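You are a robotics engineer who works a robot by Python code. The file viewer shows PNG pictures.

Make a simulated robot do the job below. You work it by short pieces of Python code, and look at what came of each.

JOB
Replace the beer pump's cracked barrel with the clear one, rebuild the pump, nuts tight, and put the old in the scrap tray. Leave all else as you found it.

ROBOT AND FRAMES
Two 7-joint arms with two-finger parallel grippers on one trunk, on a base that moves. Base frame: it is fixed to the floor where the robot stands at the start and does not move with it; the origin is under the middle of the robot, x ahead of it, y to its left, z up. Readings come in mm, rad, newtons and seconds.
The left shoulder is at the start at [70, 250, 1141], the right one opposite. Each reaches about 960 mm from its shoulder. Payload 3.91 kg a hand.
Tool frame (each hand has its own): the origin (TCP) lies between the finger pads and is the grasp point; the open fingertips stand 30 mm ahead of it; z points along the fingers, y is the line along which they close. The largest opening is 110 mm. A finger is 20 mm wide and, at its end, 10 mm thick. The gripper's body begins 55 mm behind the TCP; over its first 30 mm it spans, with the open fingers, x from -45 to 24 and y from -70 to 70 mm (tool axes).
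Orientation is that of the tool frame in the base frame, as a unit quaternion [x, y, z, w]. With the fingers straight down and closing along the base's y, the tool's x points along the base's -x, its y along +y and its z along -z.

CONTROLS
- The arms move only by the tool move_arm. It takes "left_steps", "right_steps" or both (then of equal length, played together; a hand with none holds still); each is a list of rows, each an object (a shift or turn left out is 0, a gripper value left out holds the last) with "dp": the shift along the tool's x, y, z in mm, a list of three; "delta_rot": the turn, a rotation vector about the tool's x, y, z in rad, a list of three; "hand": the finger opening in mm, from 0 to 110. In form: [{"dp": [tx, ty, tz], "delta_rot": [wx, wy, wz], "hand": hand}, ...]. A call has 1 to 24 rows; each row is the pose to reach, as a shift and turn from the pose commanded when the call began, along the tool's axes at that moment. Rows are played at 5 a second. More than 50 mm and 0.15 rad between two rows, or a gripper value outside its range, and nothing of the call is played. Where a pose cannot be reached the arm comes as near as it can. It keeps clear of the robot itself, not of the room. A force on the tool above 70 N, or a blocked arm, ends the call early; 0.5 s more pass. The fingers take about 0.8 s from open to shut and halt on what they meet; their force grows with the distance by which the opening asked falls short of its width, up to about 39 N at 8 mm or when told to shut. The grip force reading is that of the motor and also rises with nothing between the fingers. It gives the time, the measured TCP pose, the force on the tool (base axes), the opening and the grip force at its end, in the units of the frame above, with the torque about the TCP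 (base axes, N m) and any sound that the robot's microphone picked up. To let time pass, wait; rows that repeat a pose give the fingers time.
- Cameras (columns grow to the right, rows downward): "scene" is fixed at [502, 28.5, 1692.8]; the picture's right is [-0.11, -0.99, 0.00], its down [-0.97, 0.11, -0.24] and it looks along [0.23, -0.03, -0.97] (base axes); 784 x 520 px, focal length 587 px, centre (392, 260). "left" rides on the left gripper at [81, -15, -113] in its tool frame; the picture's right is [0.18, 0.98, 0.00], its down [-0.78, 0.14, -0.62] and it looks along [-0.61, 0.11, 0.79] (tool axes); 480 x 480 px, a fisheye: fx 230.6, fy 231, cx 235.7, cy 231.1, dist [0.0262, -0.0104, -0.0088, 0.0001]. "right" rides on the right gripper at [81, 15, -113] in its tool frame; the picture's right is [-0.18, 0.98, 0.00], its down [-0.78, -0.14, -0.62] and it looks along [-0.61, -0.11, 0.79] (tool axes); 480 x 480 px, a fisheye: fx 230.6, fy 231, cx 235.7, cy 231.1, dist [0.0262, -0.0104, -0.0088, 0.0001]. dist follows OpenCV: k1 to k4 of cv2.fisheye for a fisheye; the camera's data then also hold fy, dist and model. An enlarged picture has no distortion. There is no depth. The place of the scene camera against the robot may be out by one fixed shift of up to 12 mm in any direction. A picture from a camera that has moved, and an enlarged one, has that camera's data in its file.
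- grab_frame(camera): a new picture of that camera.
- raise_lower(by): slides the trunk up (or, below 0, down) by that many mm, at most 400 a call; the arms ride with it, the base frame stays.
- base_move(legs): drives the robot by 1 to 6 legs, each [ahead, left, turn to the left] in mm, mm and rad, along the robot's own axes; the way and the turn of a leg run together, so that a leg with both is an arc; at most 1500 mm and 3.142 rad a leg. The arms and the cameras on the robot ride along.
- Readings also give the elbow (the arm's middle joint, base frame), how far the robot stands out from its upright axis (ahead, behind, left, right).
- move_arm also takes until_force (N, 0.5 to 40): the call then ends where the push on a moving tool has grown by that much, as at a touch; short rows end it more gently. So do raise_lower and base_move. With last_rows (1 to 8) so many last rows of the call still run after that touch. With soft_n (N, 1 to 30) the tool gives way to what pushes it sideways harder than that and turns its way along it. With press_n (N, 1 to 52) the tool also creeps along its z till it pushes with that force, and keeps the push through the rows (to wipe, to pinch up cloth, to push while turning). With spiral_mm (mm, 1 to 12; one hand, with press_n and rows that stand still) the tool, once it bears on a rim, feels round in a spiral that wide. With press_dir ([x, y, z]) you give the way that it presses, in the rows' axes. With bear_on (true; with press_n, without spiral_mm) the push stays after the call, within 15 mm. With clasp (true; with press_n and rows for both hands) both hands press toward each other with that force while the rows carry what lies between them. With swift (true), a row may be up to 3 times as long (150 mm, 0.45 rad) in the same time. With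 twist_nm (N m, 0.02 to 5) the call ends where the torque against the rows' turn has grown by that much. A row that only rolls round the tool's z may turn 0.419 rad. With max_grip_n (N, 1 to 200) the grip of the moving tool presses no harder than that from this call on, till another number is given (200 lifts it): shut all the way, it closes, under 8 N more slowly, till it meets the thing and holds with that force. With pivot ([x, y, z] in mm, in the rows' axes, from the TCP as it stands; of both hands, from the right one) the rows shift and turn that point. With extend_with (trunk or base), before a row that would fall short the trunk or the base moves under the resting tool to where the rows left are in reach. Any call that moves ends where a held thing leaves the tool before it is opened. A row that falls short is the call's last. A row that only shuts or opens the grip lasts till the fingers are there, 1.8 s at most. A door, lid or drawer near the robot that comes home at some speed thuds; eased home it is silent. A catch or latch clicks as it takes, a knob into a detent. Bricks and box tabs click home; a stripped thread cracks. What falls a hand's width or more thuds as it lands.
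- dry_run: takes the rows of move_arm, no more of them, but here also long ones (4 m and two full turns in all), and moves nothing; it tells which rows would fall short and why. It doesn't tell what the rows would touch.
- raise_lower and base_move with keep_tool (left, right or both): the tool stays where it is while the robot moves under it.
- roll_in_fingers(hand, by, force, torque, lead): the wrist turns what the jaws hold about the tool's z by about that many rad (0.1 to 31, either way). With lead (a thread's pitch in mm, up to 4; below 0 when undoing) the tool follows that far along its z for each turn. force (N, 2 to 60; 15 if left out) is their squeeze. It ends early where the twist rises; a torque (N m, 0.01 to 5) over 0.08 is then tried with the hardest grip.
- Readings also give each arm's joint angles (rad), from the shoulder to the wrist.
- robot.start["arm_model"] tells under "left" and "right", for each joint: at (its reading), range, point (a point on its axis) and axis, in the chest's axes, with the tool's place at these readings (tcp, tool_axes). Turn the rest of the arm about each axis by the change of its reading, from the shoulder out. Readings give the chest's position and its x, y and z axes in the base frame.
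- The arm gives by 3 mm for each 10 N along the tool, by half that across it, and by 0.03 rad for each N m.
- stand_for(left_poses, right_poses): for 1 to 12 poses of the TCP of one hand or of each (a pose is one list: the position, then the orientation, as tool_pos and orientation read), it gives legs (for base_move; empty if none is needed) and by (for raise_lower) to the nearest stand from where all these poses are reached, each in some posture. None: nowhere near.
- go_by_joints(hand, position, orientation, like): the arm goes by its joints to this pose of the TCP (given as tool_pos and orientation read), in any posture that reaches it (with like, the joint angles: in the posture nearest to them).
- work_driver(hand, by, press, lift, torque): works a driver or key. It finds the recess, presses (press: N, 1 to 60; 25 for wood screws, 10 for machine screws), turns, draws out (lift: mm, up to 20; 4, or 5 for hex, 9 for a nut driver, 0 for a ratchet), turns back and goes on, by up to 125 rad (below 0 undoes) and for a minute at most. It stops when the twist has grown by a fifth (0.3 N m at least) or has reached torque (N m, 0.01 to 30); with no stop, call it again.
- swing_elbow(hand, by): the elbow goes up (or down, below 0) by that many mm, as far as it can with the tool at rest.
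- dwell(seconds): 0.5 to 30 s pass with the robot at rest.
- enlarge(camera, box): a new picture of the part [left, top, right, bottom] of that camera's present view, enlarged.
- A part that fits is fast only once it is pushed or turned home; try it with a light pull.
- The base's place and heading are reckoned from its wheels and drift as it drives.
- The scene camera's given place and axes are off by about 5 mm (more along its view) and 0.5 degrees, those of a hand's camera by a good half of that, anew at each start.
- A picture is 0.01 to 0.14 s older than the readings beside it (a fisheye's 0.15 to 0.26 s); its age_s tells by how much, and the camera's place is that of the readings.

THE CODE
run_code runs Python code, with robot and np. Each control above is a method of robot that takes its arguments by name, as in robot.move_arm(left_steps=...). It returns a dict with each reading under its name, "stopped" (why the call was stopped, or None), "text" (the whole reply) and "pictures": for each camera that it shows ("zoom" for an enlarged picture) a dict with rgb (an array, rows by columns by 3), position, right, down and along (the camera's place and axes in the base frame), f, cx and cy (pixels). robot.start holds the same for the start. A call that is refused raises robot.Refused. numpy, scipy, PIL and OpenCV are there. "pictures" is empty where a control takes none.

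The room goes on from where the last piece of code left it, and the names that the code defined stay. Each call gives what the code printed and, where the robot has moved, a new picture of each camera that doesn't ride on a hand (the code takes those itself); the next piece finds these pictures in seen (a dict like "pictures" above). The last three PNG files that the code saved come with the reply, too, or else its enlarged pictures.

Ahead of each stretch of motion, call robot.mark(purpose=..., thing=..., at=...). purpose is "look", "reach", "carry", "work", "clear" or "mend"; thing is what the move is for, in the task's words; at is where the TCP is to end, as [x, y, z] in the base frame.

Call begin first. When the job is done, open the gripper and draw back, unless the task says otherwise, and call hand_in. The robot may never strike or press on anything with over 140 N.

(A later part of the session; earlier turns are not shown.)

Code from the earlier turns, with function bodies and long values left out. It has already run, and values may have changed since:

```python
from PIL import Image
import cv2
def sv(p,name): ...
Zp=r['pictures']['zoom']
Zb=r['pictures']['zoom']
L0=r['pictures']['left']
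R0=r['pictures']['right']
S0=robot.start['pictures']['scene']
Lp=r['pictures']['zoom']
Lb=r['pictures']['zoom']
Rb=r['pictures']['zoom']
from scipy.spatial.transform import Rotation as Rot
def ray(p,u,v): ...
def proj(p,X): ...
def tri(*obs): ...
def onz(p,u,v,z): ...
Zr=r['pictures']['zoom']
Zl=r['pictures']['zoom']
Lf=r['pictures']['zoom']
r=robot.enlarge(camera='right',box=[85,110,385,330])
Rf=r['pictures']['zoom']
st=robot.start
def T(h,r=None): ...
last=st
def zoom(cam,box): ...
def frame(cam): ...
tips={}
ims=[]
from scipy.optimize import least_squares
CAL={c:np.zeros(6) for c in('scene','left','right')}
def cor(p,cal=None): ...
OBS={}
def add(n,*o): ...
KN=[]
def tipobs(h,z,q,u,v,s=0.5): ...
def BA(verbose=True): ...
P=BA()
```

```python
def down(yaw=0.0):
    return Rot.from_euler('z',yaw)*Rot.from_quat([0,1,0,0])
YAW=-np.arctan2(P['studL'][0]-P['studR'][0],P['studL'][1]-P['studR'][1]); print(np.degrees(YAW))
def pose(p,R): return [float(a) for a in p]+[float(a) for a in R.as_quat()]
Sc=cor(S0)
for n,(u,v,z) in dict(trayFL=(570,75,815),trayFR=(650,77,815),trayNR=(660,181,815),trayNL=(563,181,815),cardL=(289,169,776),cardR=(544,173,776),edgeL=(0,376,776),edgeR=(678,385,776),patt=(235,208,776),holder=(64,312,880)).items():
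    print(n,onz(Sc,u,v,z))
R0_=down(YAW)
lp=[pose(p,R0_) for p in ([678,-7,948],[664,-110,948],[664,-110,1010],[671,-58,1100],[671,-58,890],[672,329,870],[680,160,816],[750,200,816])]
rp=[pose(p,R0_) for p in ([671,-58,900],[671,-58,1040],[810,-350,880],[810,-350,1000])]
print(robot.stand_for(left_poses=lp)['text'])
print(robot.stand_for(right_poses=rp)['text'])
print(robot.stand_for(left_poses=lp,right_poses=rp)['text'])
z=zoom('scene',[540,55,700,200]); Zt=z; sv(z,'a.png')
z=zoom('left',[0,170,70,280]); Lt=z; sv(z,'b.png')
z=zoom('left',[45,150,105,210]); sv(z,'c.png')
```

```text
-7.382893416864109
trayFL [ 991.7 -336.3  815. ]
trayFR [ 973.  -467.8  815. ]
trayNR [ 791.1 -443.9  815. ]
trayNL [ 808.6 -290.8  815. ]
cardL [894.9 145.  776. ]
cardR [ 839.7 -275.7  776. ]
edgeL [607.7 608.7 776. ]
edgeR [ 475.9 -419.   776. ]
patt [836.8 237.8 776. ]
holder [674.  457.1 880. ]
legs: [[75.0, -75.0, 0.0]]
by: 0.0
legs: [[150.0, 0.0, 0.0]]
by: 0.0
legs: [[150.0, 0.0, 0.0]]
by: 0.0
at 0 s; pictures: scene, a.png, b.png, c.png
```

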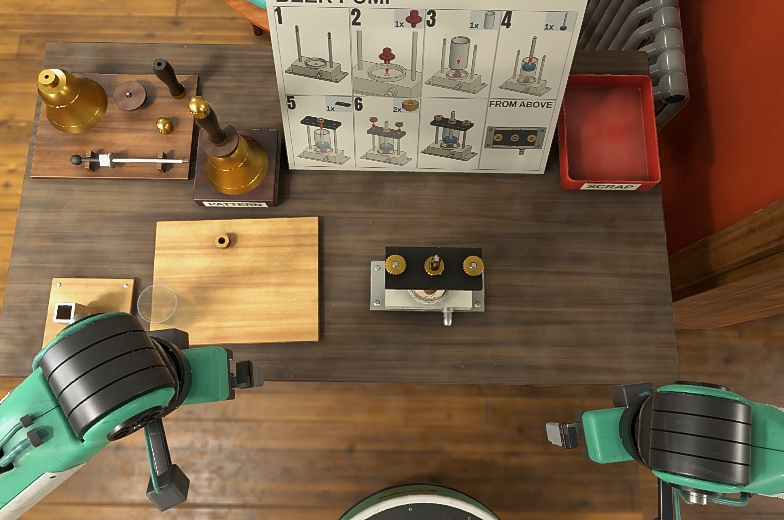

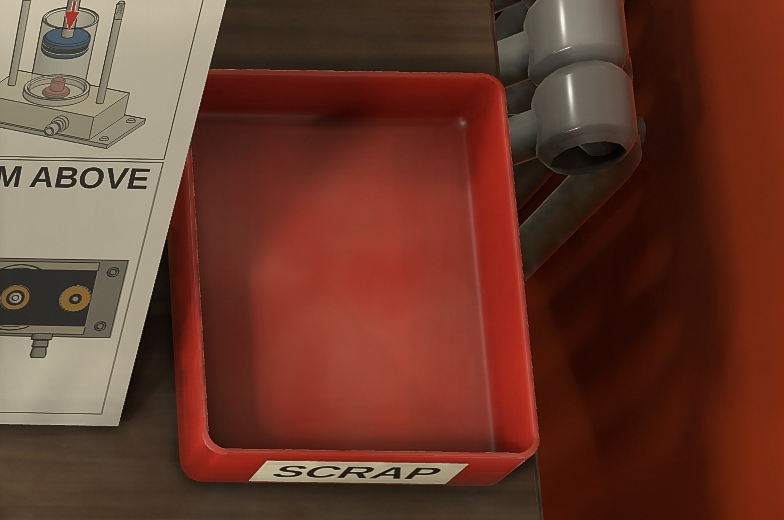

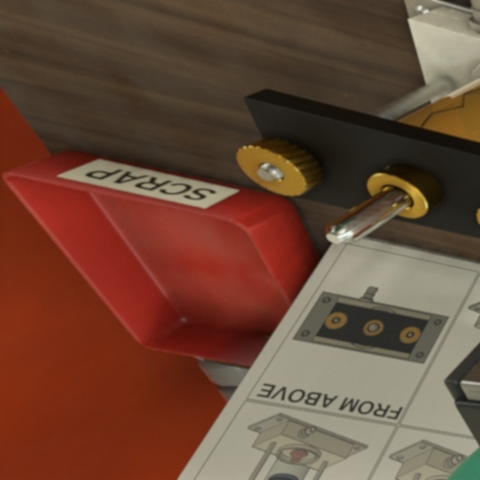

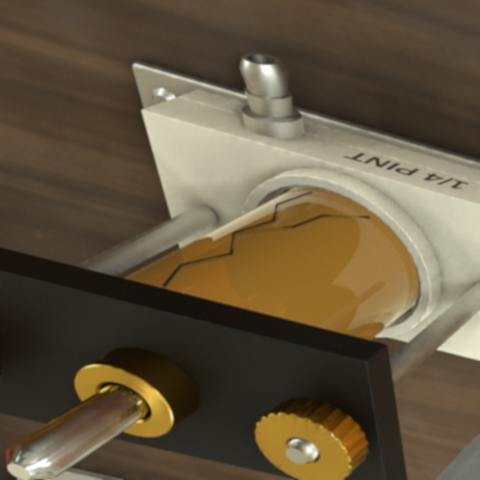

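```python
add('trNR',(Zt,535,452),(Lt,5,177)); add('trNL',(Zt,208,449),(Lt,247,226)); add('trFR',(Zt,497,77),(Lt,141,346)); add('trFloorFR',(Zt,463,122),(Lt,184,320))
for n in('trNR','trNL','trFR','trFloorFR'): print(n,tri(*[(cor(p),u,v) for p,u,v in OBS[n]]))
for z in (100,200,300): print('base front',onz(Sc,420,485,z),onz(cor(L0),205,30,z),onz(cor(R0),275,52,z))
print('leg R',onz(cor(R0),204,113,0),'leg L',onz(cor(L0),302,123,0),'jamb',onz(Sc,678,325,0),onz(Sc,672,255,0))
AM=st['arm_model']
def fk(h,q):
    m=AM[h]; Rm=Rot.identity(); t=np.zeros(3); pts=[]
    for i in range(7):
        a=np.array(m['axis'][i]);pt=np.array(m['point'][i]); pts.append(Rm.apply(pt)+t)
        Ri=Rot.from_rotvec(a/np.linalg.norm(a)*(q[i]-m['at'][i])); ti=pt-Ri.apply(pt)
        t=Rm.apply(ti)+t; Rm=Rm*Ri
    return Rm.apply(m['tcp'])+t, Rm*Rot.from_matrix(np.array(m['tool_axes']).T),pts
print(fk('left',st['left_joint angles'])[0], st['chest position'])
```

```text
trNR (array([ 791.4, -442.3,  816.9]), [1.1, 1.1])
trNL (array([ 809.7, -299.5,  815.2]), [1.0, 1.0])
trFR (array([ 972.1, -466.1,  817.1]), [1.0, 1.0])
trFloorFR (array([ 969. , -462.4,  784.5]), [0.1, 0.1])
base front [286.1 -31.  100. ] [272.4  40.1 100. ] [277.5 -31.1 100. ]
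base front [299.7 -27.8 200. ] [290.4  55.4 200. ] [286.1 -48.2 200. ]
base front [313.4 -24.6 300. ] [308.4  70.8 300. ] [294.7 -65.3 300. ]
leg R [ 507.2 -385.7    0. ] leg L [626.8 580.    0. ] jamb [ 618.9 -829.4    0. ] [ 825.2 -859.     0. ]
[538.9 221.  -64.1] [4.1, -1.0, 1141.7]
at 0 s; pictures: none, as the robot has not moved
```

```python
def ik(h,p,R,chest,q0,w=0.02):
    lo,hi=np.array(AM[h]['range']).T
    def f(q):
        a,b,_=fk(h,q); return np.concatenate([(a+chest-p)/100,(b*R.inv()).as_rotvec()*3,w*(q-q0)])
    s=least_squares(f,np.clip(q0,lo+1e-3,hi-1e-3),bounds=(lo,hi)); a,b,pts=fk(h,s.x)
    return s.x,np.linalg.norm(a+chest-p),pts[3]+chest
for dz in(0,150):
    ch=np.array([154,0,1141.7+dz]); print('dz',dz)
    for h,ps in(('left',lp),('right',rp+[pose([870,-380,870],R0_)])):
        for p in ps:
            q,e,el=ik(h,np.array(p[:3]),R0_,ch,np.array(st[h+'_joint angles']))
            print(h,p[:3],np.round(q,2).tolist(),round(e,1),el)
```

```text
dz 0
left [678.0, -7.0, 948.0] [1.3, 0.28, -1.26, 1.75, 1.35, -1.84, 1.27] 0.0 [ 596.8  342.  1043.6]
left [664.0, -110.0, 948.0] [1.32, 0.04, -1.31, 1.58, 1.32, -1.82, 1.34] 0.0 [ 609.7  246.2 1051.3]
left [664.0, -110.0, 1010.0] [1.42, 0.02, -1.25, 1.56, 1.41, -1.88, 1.36] 0.0 [ 616.6  240.4 1089.3]
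left [671.0, -58.0, 1100.0] [1.55, 0.11, -1.16, 1.6, 1.56, -1.98, 1.35] 0.0 [ 619.2  277.6 1141.7]
left [671.0, -58.0, 890.0] [1.23, 0.17, -1.33, 1.66, 1.25, -1.77, 1.29] 0.0 [ 596.1  298.9 1014.4]
left [672.0, 329.0, 870.0] [1.08, 1.06, -1.19, 1.95, 1.34, -1.61, 0.71] 0.0 [ 409.7  590.5 1050.6]
left [680.0, 160.0, 816.0] [1.06, 0.68, -1.3, 1.88, 1.19, -1.63, 1.0] 0.0 [505.6 486.6 991.5]
left [750.0, 200.0, 816.0] [1.11, 0.68, -1.28, 1.66, 1.22, -1.59, 0.8] 0.0 [ 513.3  485.1 1004.5]
right [671.0, -58.0, 900.0] [1.12, 0.42, -1.17, 1.86, -1.92, 1.87, -1.71] 0.0 [ 559.4 -396.7  989.1]
right [671.0, -58.0, 1040.0] [1.36, 0.39, -1.09, 1.84, -1.66, 2.01, -1.62] 0.0 [ 590.7 -385.  1075.1]
right [810.0, -350.0, 880.0] [1.13, 0.81, -1.08, 1.45, -1.89, 1.7, -2.46] 0.0 [ 486.6 -526.4 1029.6]
right [810.0, -350.0, 1000.0] [1.3, 0.8, -1.02, 1.46, -1.81, 1.9, -2.44] 0.0 [ 503.7 -524.4 1075.6]
right [870.0, -380.0, 870.0] [1.21, 0.71, -1.12, 1.15, -1.9, 1.64, -2.64] 0.0 [ 518.6 -495.8 1039.2]
dz 150
left [678.0, -7.0, 948.0] [1.1, 0.29, -1.39, 1.67, 1.13, -1.64, 1.19] 0.0 [ 567.8  346.3 1119.3]
left [664.0, -110.0, 948.0] [1.12, 0.05, -1.43, 1.49, 1.12, -1.64, 1.27] 0.0 [ 582.1  251.  1121.8]
left [664.0, -110.0, 1010.0] [1.2, 0.05, -1.38, 1.55, 1.2, -1.72, 1.3] 0.0 [ 595.   251.  1152.5]
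left [671.0, -58.0, 1100.0] [1.31, 0.16, -1.28, 1.67, 1.34, -1.84, 1.31] 0.0 [ 606.2  295.  1197.6]
left [671.0, -58.0, 890.0] [1.04, 0.17, -1.46, 1.52, 1.05, -1.56, 1.2] 0.0 [ 564.4  296.6 1093.8]
left [672.0, 329.0, 870.0] [0.91, 0.99, -1.33, 1.79, 1.15, -1.34, 0.67] 0.0 [ 409.2  573.7 1151.6]
left [680.0, 160.0, 816.0] [0.9, 0.62, -1.42, 1.66, 1.01, -1.38, 0.92] 0.0 [ 486.7  465.9 1086. ]
left [750.0, 200.0, 816.0] [0.95, 0.6, -1.38, 1.44, 1.09, -1.34, 0.73] 0.0 [ 501.3  458.7 1098.5]
right [671.0, -58.0, 900.0] [0.93, 0.43, -1.3, 1.73, -2.14, 1.64, -1.81] 0.0 [ 522.8 -397.4 1076. ]
right [671.0, -58.0, 1040.0] [1.11, 0.42, -1.18, 1.86, -1.93, 1.85, -1.71] 0.0 [ 556.9 -397.4 1134.3]
right [810.0, -350.0, 880.0] [0.97, 0.74, -1.17, 1.29, -1.98, 1.44, -2.52] 0.0 [ 478.9 -506.5 1126.8]
right [810.0, -350.0, 1000.0] [1.1, 0.8, -1.1, 1.43, -1.91, 1.65, -2.47] 0.0 [ 483.8 -524.6 1168.9]
right [870.0, -380.0, 870.0] [1.05, 0.62, -1.18, 0.95, -1.95, 1.39, -2.72] 0.0 [ 517.  -466.  1133.2]
at 0 s; pictures: none, as the robot has not moved
```

```python
for n in OBS:
    for p,u,v in OBS[n]: p['ep']=0
for p in [L0,R0,Lf,Rf,Lp,Lb,Rb,Lt]+list(tips.values()): p['ep']=0
robot.mark(purpose='reach',thing='right nut of the beer pump',at=[598,-223,1015])
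last=robot.raise_lower(by=120,keep_tool='both'); print(last['text'])
last=robot.base_move(legs=[[150,0,0]]); print(last['text'])
print(last['pictures'].keys())
L1=frame('left');R1=frame('right'); sv(L1,'a.png'); sv(R1,'b.png')
for h,F in(('left',L1),('right',R1)):
    p,R=T(h); print(R.inv().apply(F['position']-p), np.round(R.inv().apply(F['along']),4).tolist())
S1=frame('scene'); print({k:v for k,v in S1.items() if k!='rgb'})
```

```text
clock: 2.3
left_tool_pos: [546.9, 219.5, 1070.1]
left_orientation: [0.0, 1.0, 0.0, -0.001]
left_ft_force: [-0.5, -0.5, 0.1]
left_torque: [0.02, -0.03, -0.01]
left_grip_width: 110.0
left_grip_force: 0.0
left_joint angles: [1.23, 0.794, -1.129, 1.925, 1.41, -1.831, 1.056]
left_elbow: [347.9, 524.0, 1171.7]
right_tool_pos: [448.3, -223.1, 1014.5]
right_orientation: [0.0, 1.0, 0.0, 0.0]
right_ft_force: [0.9, -1.0, -0.1]
right_torque: [-0.03, 0.04, 0.01]
right_grip_width: 110.2
right_grip_force: 0.1
right_joint angles: [0.972, 0.89, -1.037, 2.218, -1.84, 1.822, -1.946]
right_elbow: [295.4, -548.4, 1119.0]
trunk travel left (down, up): [-696.0, 244.0]
robot x, y, heading: [2.0, 1.0, -0.001]
stands out: [600.0, 290.0, 604.0, 630.0]
chest position: [4.3, -0.5, 1260.1]
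chest axes: [[1.0, 0.0, -0.0036], [0.0, 1.0, 0.0001], [0.0036, -0.0001, 1.0]]
clock: 4.2
left_tool_pos: [702.1, 219.9, 1071.7]
left_orientation: [0.0, 1.0, 0.0, -0.002]
left_ft_force: [1.0, 0.6, -0.6]
left_torque: [0.02, -0.01, 0.0]
left_grip_width: 110.0
left_grip_force: 0.1
left_joint angles: [1.232, 0.794, -1.129, 1.923, 1.41, -1.831, 1.056]
left_elbow: [505.0, 525.4, 1168.4]
right_tool_pos: [604.1, -223.0, 1014.7]
right_orientation: [0.0, 1.0, 0.0, -0.001]
right_ft_force: [-0.7, 0.2, -0.3]
right_torque: [0.01, -0.01, -0.02]
right_grip_width: 110.2
right_grip_force: 0.1
right_joint angles: [0.974, 0.89, -1.037, 2.218, -1.838, 1.824, -1.946]
right_elbow: [447.4, -548.2, 1122.5]
trunk travel left (down, up): [-695.0, 245.0]
robot x, y, heading: [155.9, 0.3, -0.004]
stands out: [602.0, 290.0, 604.0, 630.0]
chest position: [159.8, 0.3, 1259.5]
chest axes: [[1.0, -0.0006, -0.0046], [0.0006, 1.0, 0.0001], [0.0046, -0.0001, 1.0]]
dict_keys([])
[  81.1  -14.3 -112.2] [-0.6052, 0.1096, 0.7886]
[  80.5   14.  -114.7] [-0.6048, -0.1097, 0.7887]
{'position': array([ 502. ,   28.5, 1692.8]), 'right': array([-0.1, -1. ,  0. ]), 'down': array([-1. ,  0.1, -0.2]), 'along': array([ 0.2, -0. , -1. ]), 'f': 587.2, 'cx': 392.0, 'cy': 260.0, 'age_s': 0.117, 'cam': 'scene'}
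at 4 s; pictures: scene, a.png, b.png
```

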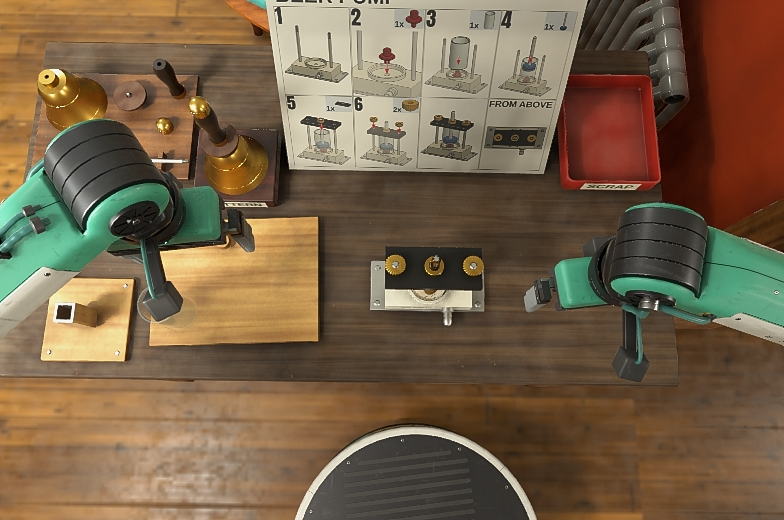

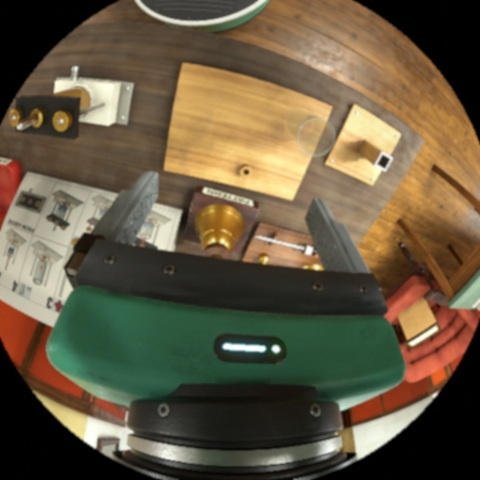

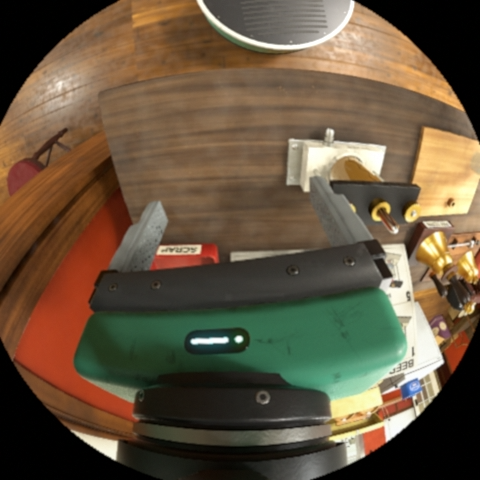

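```python
L1p=zoom('left',[5,45,140,150]); R1p=zoom('right',[280,115,430,240]); L1b=zoom('left',[225,95,345,210])
L1n=zoom('left',[5,85,85,150]); R1n=zoom('right',[345,170,425,240]); R1b=zoom('right',[280,115,395,195])
def show(ps,name,k=2):
    im=np.hstack([p['rgb'] if isinstance(p,dict) else p for p in ps]); Image.fromarray(im).resize((int(im.shape[1]*k),int(im.shape[0]*k)),Image.LANCZOS).save(name)
show([L1p,L1n],'a.png'); show([R1b,R1n],'b.png'); show([L1b],'c.png')
for p in (L0,R0,L1,R1): print(p['position'], np.round(p['right'],4).tolist())
for nm,p in dict(L1p=L1p,L1n=L1n,R1b=R1b,R1n=R1n,L1b=L1b).items():
    print(nm,{n:(2*proj(cor(p),X)).round().tolist() for n,X in P.items() if (0<proj(cor(p),X)).all() and (proj(cor(p),X)<480).all()})
```

```text
[ 466.1  205.8 1184.2] [-0.1782, 0.984, 0.0025]
[ 367.9 -207.  1129.2] [0.1794, 0.9838, 0.0006]
[ 621.4  205.6 1184.2] [-0.1779, 0.9841, 0.0009]
[ 523.8 -209.  1129.6] [0.1783, 0.984, -0.0005]
L1p {'studL': [594.0, 799.0], 'studR': [245.0, 688.0], 'rod': [319.0, 746.0], 'plNR': [204.0, 565.0], 'plNL': [651.0, 720.0], 'plFL': [679.0, 881.0], 'bpNL': [871.0, 724.0], 'bpNR': [501.0, 588.0], 'scNL': [850.0, 740.0], 'scNR': [530.0, 623.0]}
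L1n {'studL': [608.0, 818.0], 'studR': [251.0, 704.0], 'rod': [327.0, 764.0], 'plNR': [208.0, 579.0], 'plNL': [667.0, 737.0], 'plFL': [695.0, 902.0], 'bpNL': [892.0, 741.0], 'bpNR': [513.0, 602.0], 'scNL': [870.0, 758.0], 'scNR': [542.0, 638.0]}
R1b {'studR': [446.0, 895.0], 'plNR': [371.0, 698.0], 'bpNL': [825.0, 402.0], 'bpNR': [79.0, 438.0], 'scNL': [769.0, 457.0], 'scNR': [117.0, 483.0], 'bdFR': [905.0, 919.0]}
R1n {'studL': [795.0, 534.0], 'studR': [31.0, 562.0], 'rod': [564.0, 682.0], 'plNL': [909.0, 277.0], 'plFL': [707.0, 635.0], 'scNL': [429.0, 21.0], 'bdFR': [596.0, 591.0]}
L1b {'peg': [161.0, 686.0], 'nbTop': [682.0, 393.0], 'bdFL': [473.0, 879.0], 'bdNL': [841.0, 120.0]}
at 4 s; pictures: a.png, b.png, c.png
```

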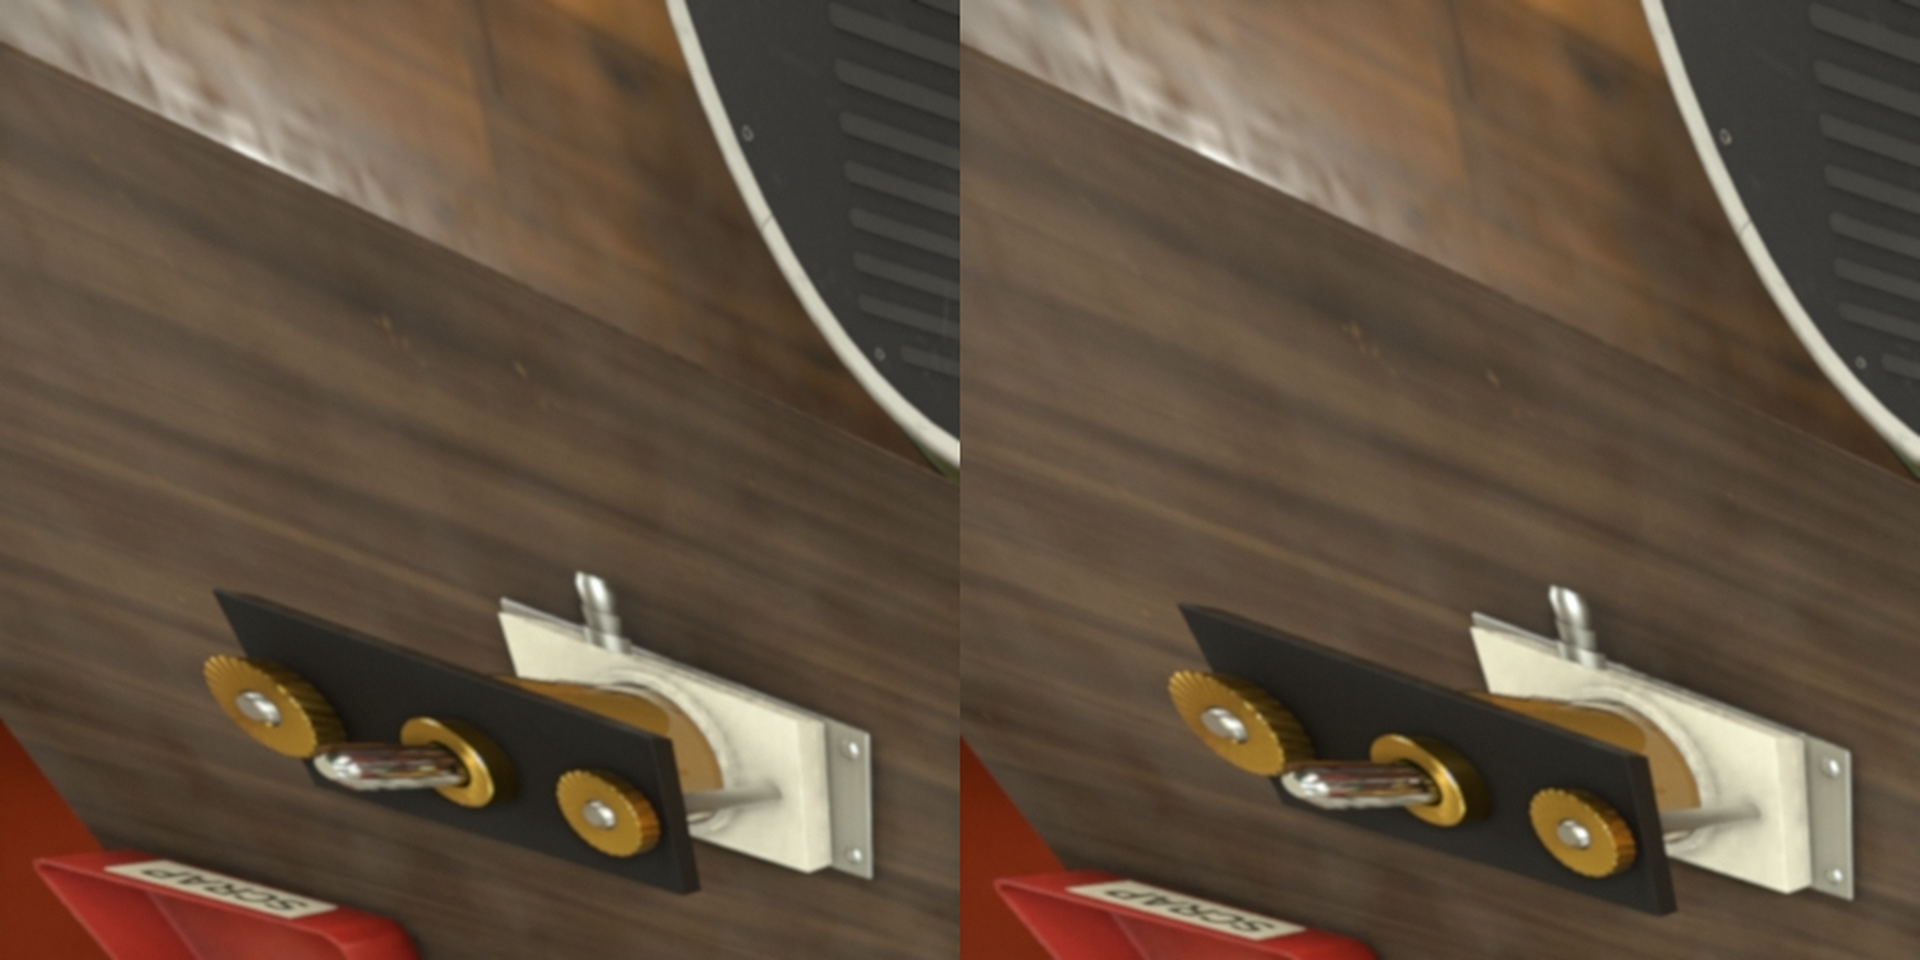

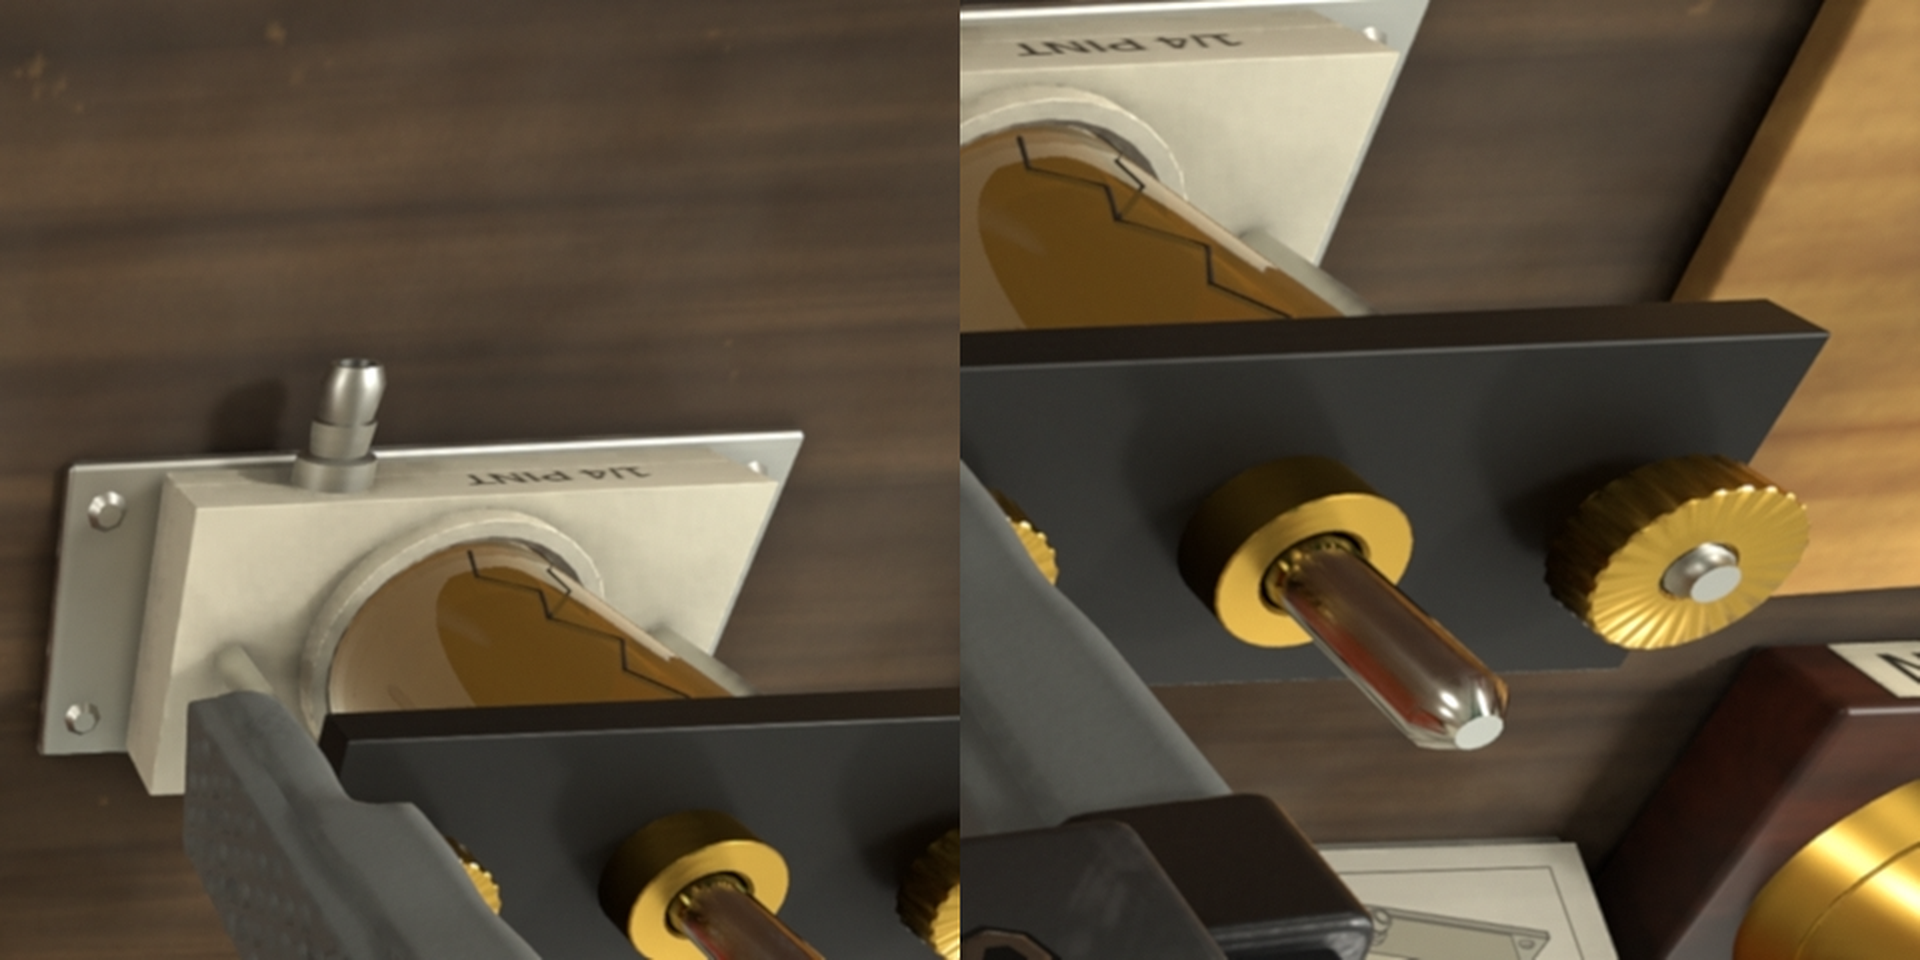

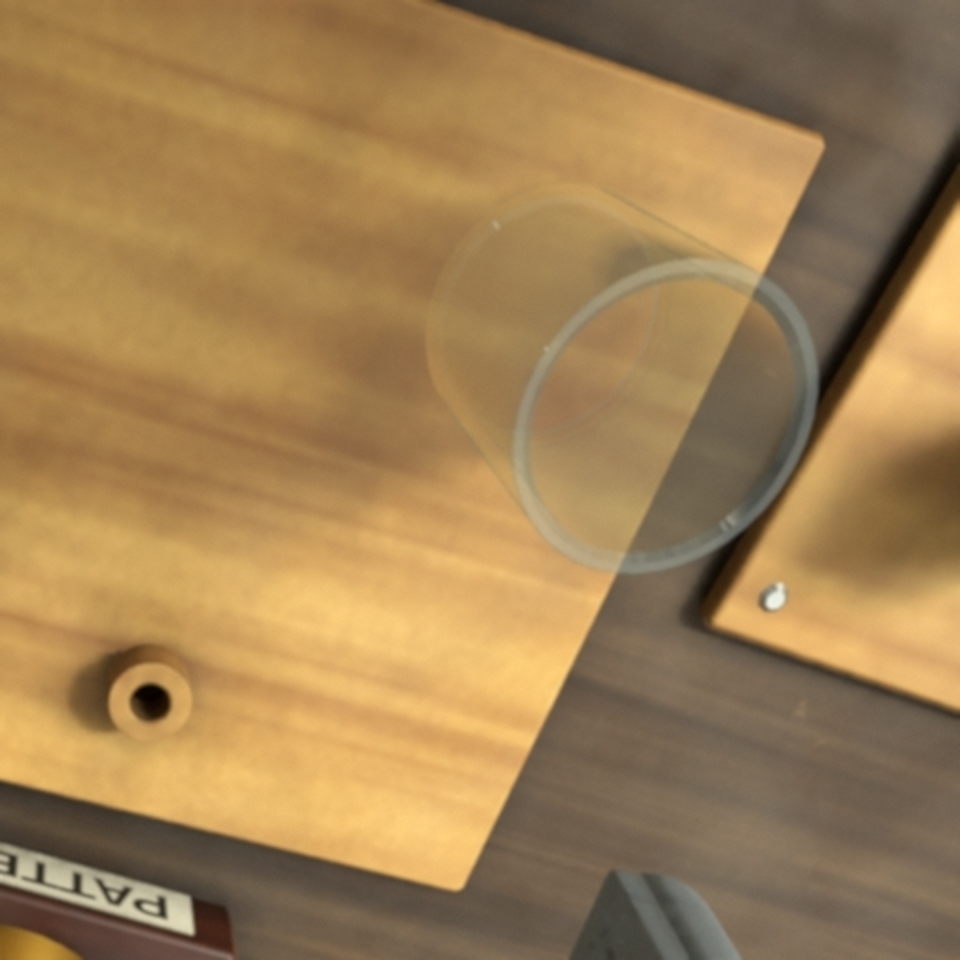

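```python
def o2(p,u,v,col=0): return (p,(u-960*col)/2-0.25,v/2-0.25)
add('studL',o2(L1p,597,815),o2(R1n,1716,583,1)); add('studR',o2(L1p,254,708))
add('rod',o2(L1p,326,766),o2(R1n,1479,732,1))
add('plNR',o2(L1p,215,590),o2(R1b,350,741)); add('plNL',o2(L1p,654,739),o2(R1n,1829,334,1)); add('plFL',o2(L1p,681,894),o2(R1n,1620,664,1))
add('plNLb',o2(L1p,671,740),o2(R1n,1767,300,1))
add('bpNL',o2(L1p,868,731),o2(R1b,803,433)); add('bpNR',o2(L1p,502,599),o2(R1b,72,467))
add('scNL',o2(L1p,850,747)); add('scNR',o2(R1b,107,513))
add('scFL',o2(L1p,853,854),(Zp,102,167)); add('scFR',o2(R1b,81,720),o2(Rf,1593,558,1))
add('blkNL',o2(L1p,799,722),o2(R1b,777,482),(Zp,144,382)); add('blkNR',o2(L1p,499,612),o2(R1b,197,506),(Zp,636,390),(Lp,243,199))
add('peg',o2(L1b,150,702)); add('nbTop',o2(L1b,665,414)); add('bdFL',o2(L1b,461,893)); add('bdNL',o2(L1b,826,143))
DR=np.zeros(3)
_cor0=cor
def cor(p,cal=None,dr=None):
    q=_cor0(p,cal)
    if p.get('ep')==0 and p['cam']!='scene':
        d=DR if dr is None else dr; Rz=Rot.from_euler('z',d[2])
        q['position']=Rz.apply(q['position'])+[d[0],d[1],0]
        for k in('right','down','along'): q[k]=Rz.apply(q[k])
    return q
def tool_of(p):
    # tool pose that goes with a hand picture, from the picture's own camera data
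    s=-1 if p['cam']=='left' else 1
    Mt=np.array([[-s*0.1788,0.9839,0],[-0.7759,-s*0.1410,-0.6148],[-0.6049,-s*0.1099,0.7887]]).T
    M=np.array([p['right'],p['down'],p['along']],float).T
    R=Rot.from_matrix(M@np.linalg.inv(Mt))
    return p['position']-R.apply([80.7,s*14.7,-113.2]),R
KN=[]
def tipobs(h,z,q,u,v,s=0.5):
    p,R=tool_of(z); KN.append((z,u,v,p+R.apply(q),s))
tipobs('left',tips['left',-1],[10,-55,30],551/2,266/2); tipobs('left',tips['left',-1],[-10,-55,30],566/2,622/2)
tipobs('left',tips['left',1],[10,55,30],(1438-960)/2,268/2); tipobs('left',tips['left',1],[-10,55,30],(1298-960)/2,583/2)
tipobs('right',tips['right',-1],[10,-55,30],519/2,295/2); tipobs('right',tips['right',-1],[-10,-55,30],651/2,599/2)
tipobs('right',tips['right',1],[10,55,30],(1344-960)/2,317/2); tipobs('right',tips['right',1],[-10,55,30],(1332-960)/2,668/2)
def BA(verbose=True,only=None):
    global DR
    names=[n for n in OBS if len(OBS[n])>1]
    X0=[tri(*[(cor(p),u,v) for p,u,v in OBS[n]])[0] for n in names]
    cams=['scene','left','right']
    x0=np.concatenate([CAL[c] for c in cams]+[DR]+X0)
    al=[(p,u,v,i,None,None) for i,n in enumerate(names) for p,u,v in OBS[n]]+[(p,u,v,-1,X,s) for p,u,v,X,s in KN]
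    Ms=[];ds=[]
    for p,u,v,*_ in al:
        M=np.array([p['right'],p['down'],p['along']],float).T; U,_,Vt=np.linalg.svd(M); M=U@Vt
        Ms.append(M); ds.append(M.T@ray(p,u,v)[1])
    Ms=np.array(Ms);ds=np.array(ds);os=np.array([a[0]['position'] for a in al],float)
    ci=np.array([cams.index(a[0]['cam']) for a in al]); pi=np.array([a[3] for a in al]); fs=np.array([a[0]['f'] for a in al])
    e0=np.array([a[0].get('ep')==0 and a[0]['cam']!='scene' and a[3]>=0 for a in al])
    XK=np.array([a[4] if a[3]<0 else np.zeros(3) for a in al]); SK=np.array([a[5] or 0 for a in al])
    def err(x):
        c=x[:18].reshape(3,6)[ci]; d=x[18:21]
        o=os+np.einsum('nij,nj->ni',Ms,c[:,:3]); dd=np.einsum('nij,nj->ni',Ms,Rot.from_rotvec(c[:,3:]).apply(ds))
        Rz=Rot.from_euler('z',d[2]); o[e0]=Rz.apply(o[e0])+[d[0],d[1],0]; dd[e0]=Rz.apply(dd[e0])
        X=np.where(pi[:,None]>=0,x[21:].reshape(-1,3)[pi],XK); w=X-o
        e=w-dd*(w*dd).sum(1)[:,None]; s=np.where(pi>=0,np.hypot(0.35,np.linalg.norm(w,axis=1)/fs),SK)
        return e,s
    def res(x):
        e,s=err(x)
        return np.concatenate([x[0:3]/9,x[3:6]/0.008,x[6:9]/2.5,x[9:12]/0.005,x[12:15]/2.5,x[15:18]/0.005,x[18:21]/[5,4,0.005],(e/s[:,None]).ravel()])
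    s=least_squares(res,x0,loss='soft_l1',f_scale=2,x_scale='jac')
    for i,c in enumerate(cams): CAL[c]=s.x[6*i:6*i+6]; print(c,CAL[c][:3],np.round(np.degrees(CAL[c][3:]),2).tolist())
    DR=s.x[18:21]; print('drift',DR[:2],round(DR[2],4))
    e=np.linalg.norm(err(s.x)[0],axis=1); out={n:s.x[21+3*i:24+3*i] for i,n in enumerate(names)}
    if verbose:
        for i,n in enumerate(names):
            if only is None or n in only: print(n,out[n],e[pi==i])
        print('known',e[pi<0])
    return out
P=BA()
```

```text
scene [  9.1 -11.6   5.1] [-0.33, 0.16, -0.11]
left [0.  0.5 4.3] [-0.24, -0.02, -0.25]
right [ 0.5 -1.1 -2.2] [-0.12, 0.18, -0.46]
drift [ 5.5 -2.2] -0.0003
studL [685.1  -7.7 933. ] [0.2 0.6 0.8 0.3]
studR [ 672.3 -111.2  932.2] [0.  0.1 0.2]
rod [678.8 -59.5 964.2] [0.1 0.8 0.4 0.2]
plNR [ 642.  -121.   914.7] [0.3 1.3 0.4 0.2]
plNL [658.2   9.2 914.7] [0.2 0.7 1.  0.5]
plFL [714.7   2.  915.4] [0.4 1.8 0.3 0.4]
bpNL [650.9  34.2 780.3] [0.1 0.8 1.4 1.5 0.4]
bpNR [ 629.  -143.1  779.7] [0.2 0.8 0.2 0.7 0.2]
scNL [660.5  22.6 784.4] [0.2 2.6 0.5 2.3]
scNR [ 641.1 -134.4  781.2] [0.1 2.2 1.1 0.3]
peg [781.3 253.4 803. ] [0.2 0.2 0.5 0. ]
nbTop [676.7 325.9 880.8] [0.4 0.2 0.4]
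bdFL [828.5 358.8 788.9] [0.2 0.4 0.3 0.5]
bdNR [611.7 117.6 785. ] [0.2 1.1 1.8]
bdFR [809.1 102.2 785.9] [0.1 0.7]
bdNL [633.4 374.2 788.5] [0.2 0.4 0.3]
trNR [ 799.4 -442.3  817.3] [0.2 1.5]
trNL [ 817.1 -299.7  815.6] [0.3 1.4]
trFR [ 980.5 -463.9  818.1] [0.3 2.2]
trFloorFR [ 976.6 -460.7  785.6] [0.  0.2]
plNLb [658.5   9.2 903.9] [0.5 0.1]
scFL [716.3  15.5 782.5] [1.3 0.1]
scFR [ 696.4 -142.2  782.9] [0.1 0.8]
blkNL [650.4  10.6 810. ] [0.5 0.1 0.1]
blkNR [ 633.6 -120.1  810.2] [0.6 0.3 0.2 0.3]
known [0.5 0.2 0.2 0.5 0.3 0.3 0.3 0.1]
at 4 s; pictures: none, as the robot has not moved
```

```python
from scipy.spatial.transform import Slerp
CMD={}
def meas(h):
    p,R=T(h); p2,R2=tool_of(frame(h))
    return (p+p2)/2, Rot.concatenate([R,R2,R2]).mean()
def sync(h): CMD[h]=meas(h); return CMD[h]
sync('left');sync('right')
HAND={'left':110.,'right':110.}
def curve(pts,rad):
    pts=[np.array(p,float) for p in pts]; out=[pts[0]]
    rads=rad if hasattr(rad,'__len__') else [rad]*len(pts)
    for i in range(1,len(pts)-1):
        a,b,c=pts[i-1:i+2]; la=np.linalg.norm(b-a); lc=np.linalg.norm(c-b)
        ra=min(rads[i-1],la*(0.5 if i>1 else 1)); rc=min(rads[i-1],lc*(0.5 if i<len(pts)-2 else 1))
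        s=b+(a-b)/la*ra; e=b+(c-b)/lc*rc
        for t in np.linspace(0,1,15): out.append((1-t)**2*s+2*t*(1-t)*b+t*t*e)
    out.append(pts[-1]); out=np.array(out)
    s=np.r_[0,np.cumsum(np.linalg.norm(np.diff(out,axis=0),axis=1)+1e-9)]
    return out,s
def plan(h,pts,R=None,hand=None,v=36,rad=40,n=None,rw=(0,1),hw=(0,1)):
    p0,Ra=CMD[h]; R=R if R is not None else Ra
    c,s=curve([p0]+list(pts),rad); Ltot=s[-1]
    rv=(Ra.inv()*R).as_rotvec()
    def mk(n):
        t=np.arange(1,n+1)/n; a=0.3
        u=np.where(t<a,t*t/(2*a*(1-a)),np.where(t>1-a,1-(1-t)**2/(2*a*(1-a)),(t-a/2)/(1-a)))
        ps=np.stack([np.interp(u*Ltot,s,c[:,k]) for k in range(3)],1)
        fr=np.clip((u-rw[0])/(rw[1]-rw[0]),0,1); fh=np.clip((u-hw[0])/(hw[1]-hw[0]),0,1)
        return ps,fr,fh
    if n is None:
        for n in range(2,25):
            ps,fr,fh=mk(n)
            if np.linalg.norm(np.diff(np.vstack([p0,ps]),axis=0),axis=1).max()<=v and np.diff(np.r_[0,fr]).max()*np.linalg.norm(rv)<=0.145: break
    ps,fr,fh=mk(n); rows=[]
    for p,a,b in zip(ps,fr,fh):
        row={'dp':Ra.inv().apply(p-p0).tolist(),'delta_rot':(rv*a).tolist()}
        if hand is not None: row['hand']=float(HAND[h]+(hand-HAND[h])*b)
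        rows.append(row)
    return dict(h=h,rows=rows,end=(np.array(pts[-1],float),R),hand=hand,ps=ps)
def rep(h):
    p,R=meas(h); c=CMD[h]
    print(h,'at',p,'meas-cmd',p-c[0],'rot err mrad',1000*(R*c[1].inv()).as_rotvec(),'F',last[h+'_ft_force'],'Tq',last[h+'_torque'],'grip',last[h+'_grip_width'],last[h+'_grip_force'],'q',last[h+'_joint angles'])
BASEK=set(st.keys())
def extra(r):
    for k,v in r.items():
        if k not in BASEK: print('  >>',k,':',v)
    if r['stopped']: print('  STOPPED',r['stopped'])
def run(*pl,**kw):
    global last
    last=robot.move_arm(**{p['h']+'_steps':p['rows'] for p in pl},**kw); extra(last)
    for p in pl:
        h=p['h']
        if p['hand'] is not None: HAND[h]=p['hand']
        CMD[h]=p['end']
        if last['stopped'] or 'press_n' in kw or 'soft_n' in kw: sync(h)
        rep(h)
    return last
def dry(*pl): print(robot.dry_run(**{p['h']+'_steps':p['rows'] for p in pl})['text'])
YAW=-np.arctan2(P['studL'][0]-P['studR'][0],P['studL'][1]-P['studR'][1]); print(np.degrees(YAW))
RX=down(YAW-np.pi/2)
sR=P['studR'].copy()
pl=plan('right',[[sR[0],sR[1],1014],[sR[0],sR[1],978]],RX,hand=42,rad=25,rw=(0,0.9),hw=(0,0.5))
print(len(pl['rows'])); dry(pl)
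for y in (YAW-np.pi/2,YAW+np.pi/2): dry(plan('left',[[679,-59,1050],[679,-59,935]],down(y)))
```

```text
-7.066018619292329
19
every row is in reach
every row is in reach
every row is in reach
at 4 s; pictures: scene
```

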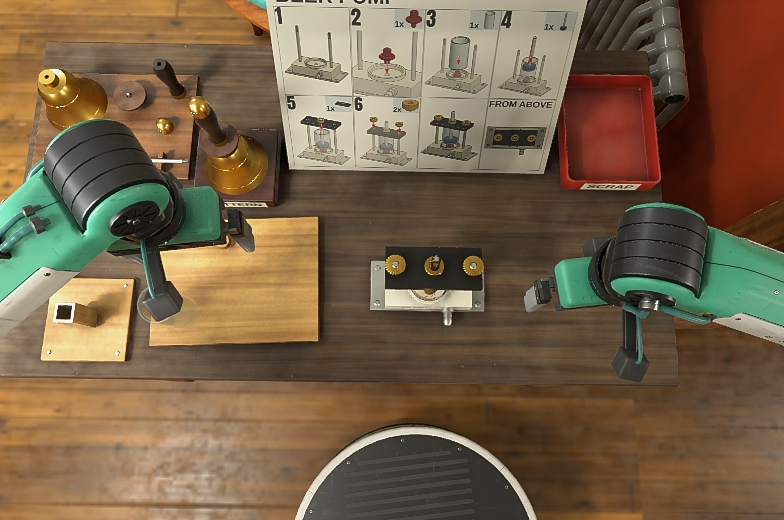

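```python
robot.mark(purpose='reach',thing='right nut of the beer pump',at=[float(sR[0]),float(sR[1]),949.])
run(pl)
def zat(h,X,half=30):
    F=frame(h); c=proj(cor(F),X); return zoom(h,[c[0]-half,c[1]-half,c[0]+half,c[1]+half])
def pred(p,k=2): return {n:(k*(proj(cor(p),X)+0.25)).round().tolist() for n,X in P.items() if (0<proj(cor(p),X)).all() and (proj(cor(p),X)<480).all()}
R2=frame('right'); R2a=zat('right',sR,32); R2b=zat('right',P['rod']*0.4+P['studL']*0.6,50); R2c=zat('right',[676,-75,900],85)
show([R2,R2c],'a.png'); show([R2a,R2b],'b.png')
for p in(R2c,R2a,R2b): print(pred(p))
```

```text
>> right joints allow a turn about the tool's z of : [3.316, -2.793]
right at [ 669.7 -110.7  978.6] meas-cmd [-2.7  0.5  0.6] rot err mrad [-3.4  0.2  2. ] F [0.4, 0.3, -0.2] Tq [0.0, 0.0, 0.04] grip 42.1 0.0 q [1.119, 0.579, -1.264, 1.93, -1.915, 1.742, -0.187]
{'studL': [388.0, 78.0], 'studR': [528.0, 838.0], 'rod': [464.0, 596.0], 'plNR': [407.0, 875.0], 'plNL': [164.0, 11.0], 'bpNL': [256.0, 4.0], 'bpNR': [433.0, 744.0], 'scNL': [313.0, 53.0], 'scNR': [457.0, 712.0], 'plNLb': [189.0, 28.0], 'scFR': [623.0, 688.0], 'blkNL': [273.0, 124.0], 'blkNR': [413.0, 709.0]}
{'studR': [483.0, 501.0], 'plNR': [55.0, 634.0], 'bpNR': [146.0, 169.0], 'scNR': [232.0, 56.0], 'blkNR': [78.0, 47.0]}
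{'studL': [472.0, 305.0], 'plNL': [175.0, 217.0], 'plFL': [749.0, 70.0], 'bpNL': [297.0, 208.0], 'scNL': [373.0, 272.0], 'plNLb': [208.0, 238.0], 'scFL': [691.0, 196.0], 'blkNL': [319.0, 366.0]}
at 9 s; pictures: scene, a.png, b.png
```

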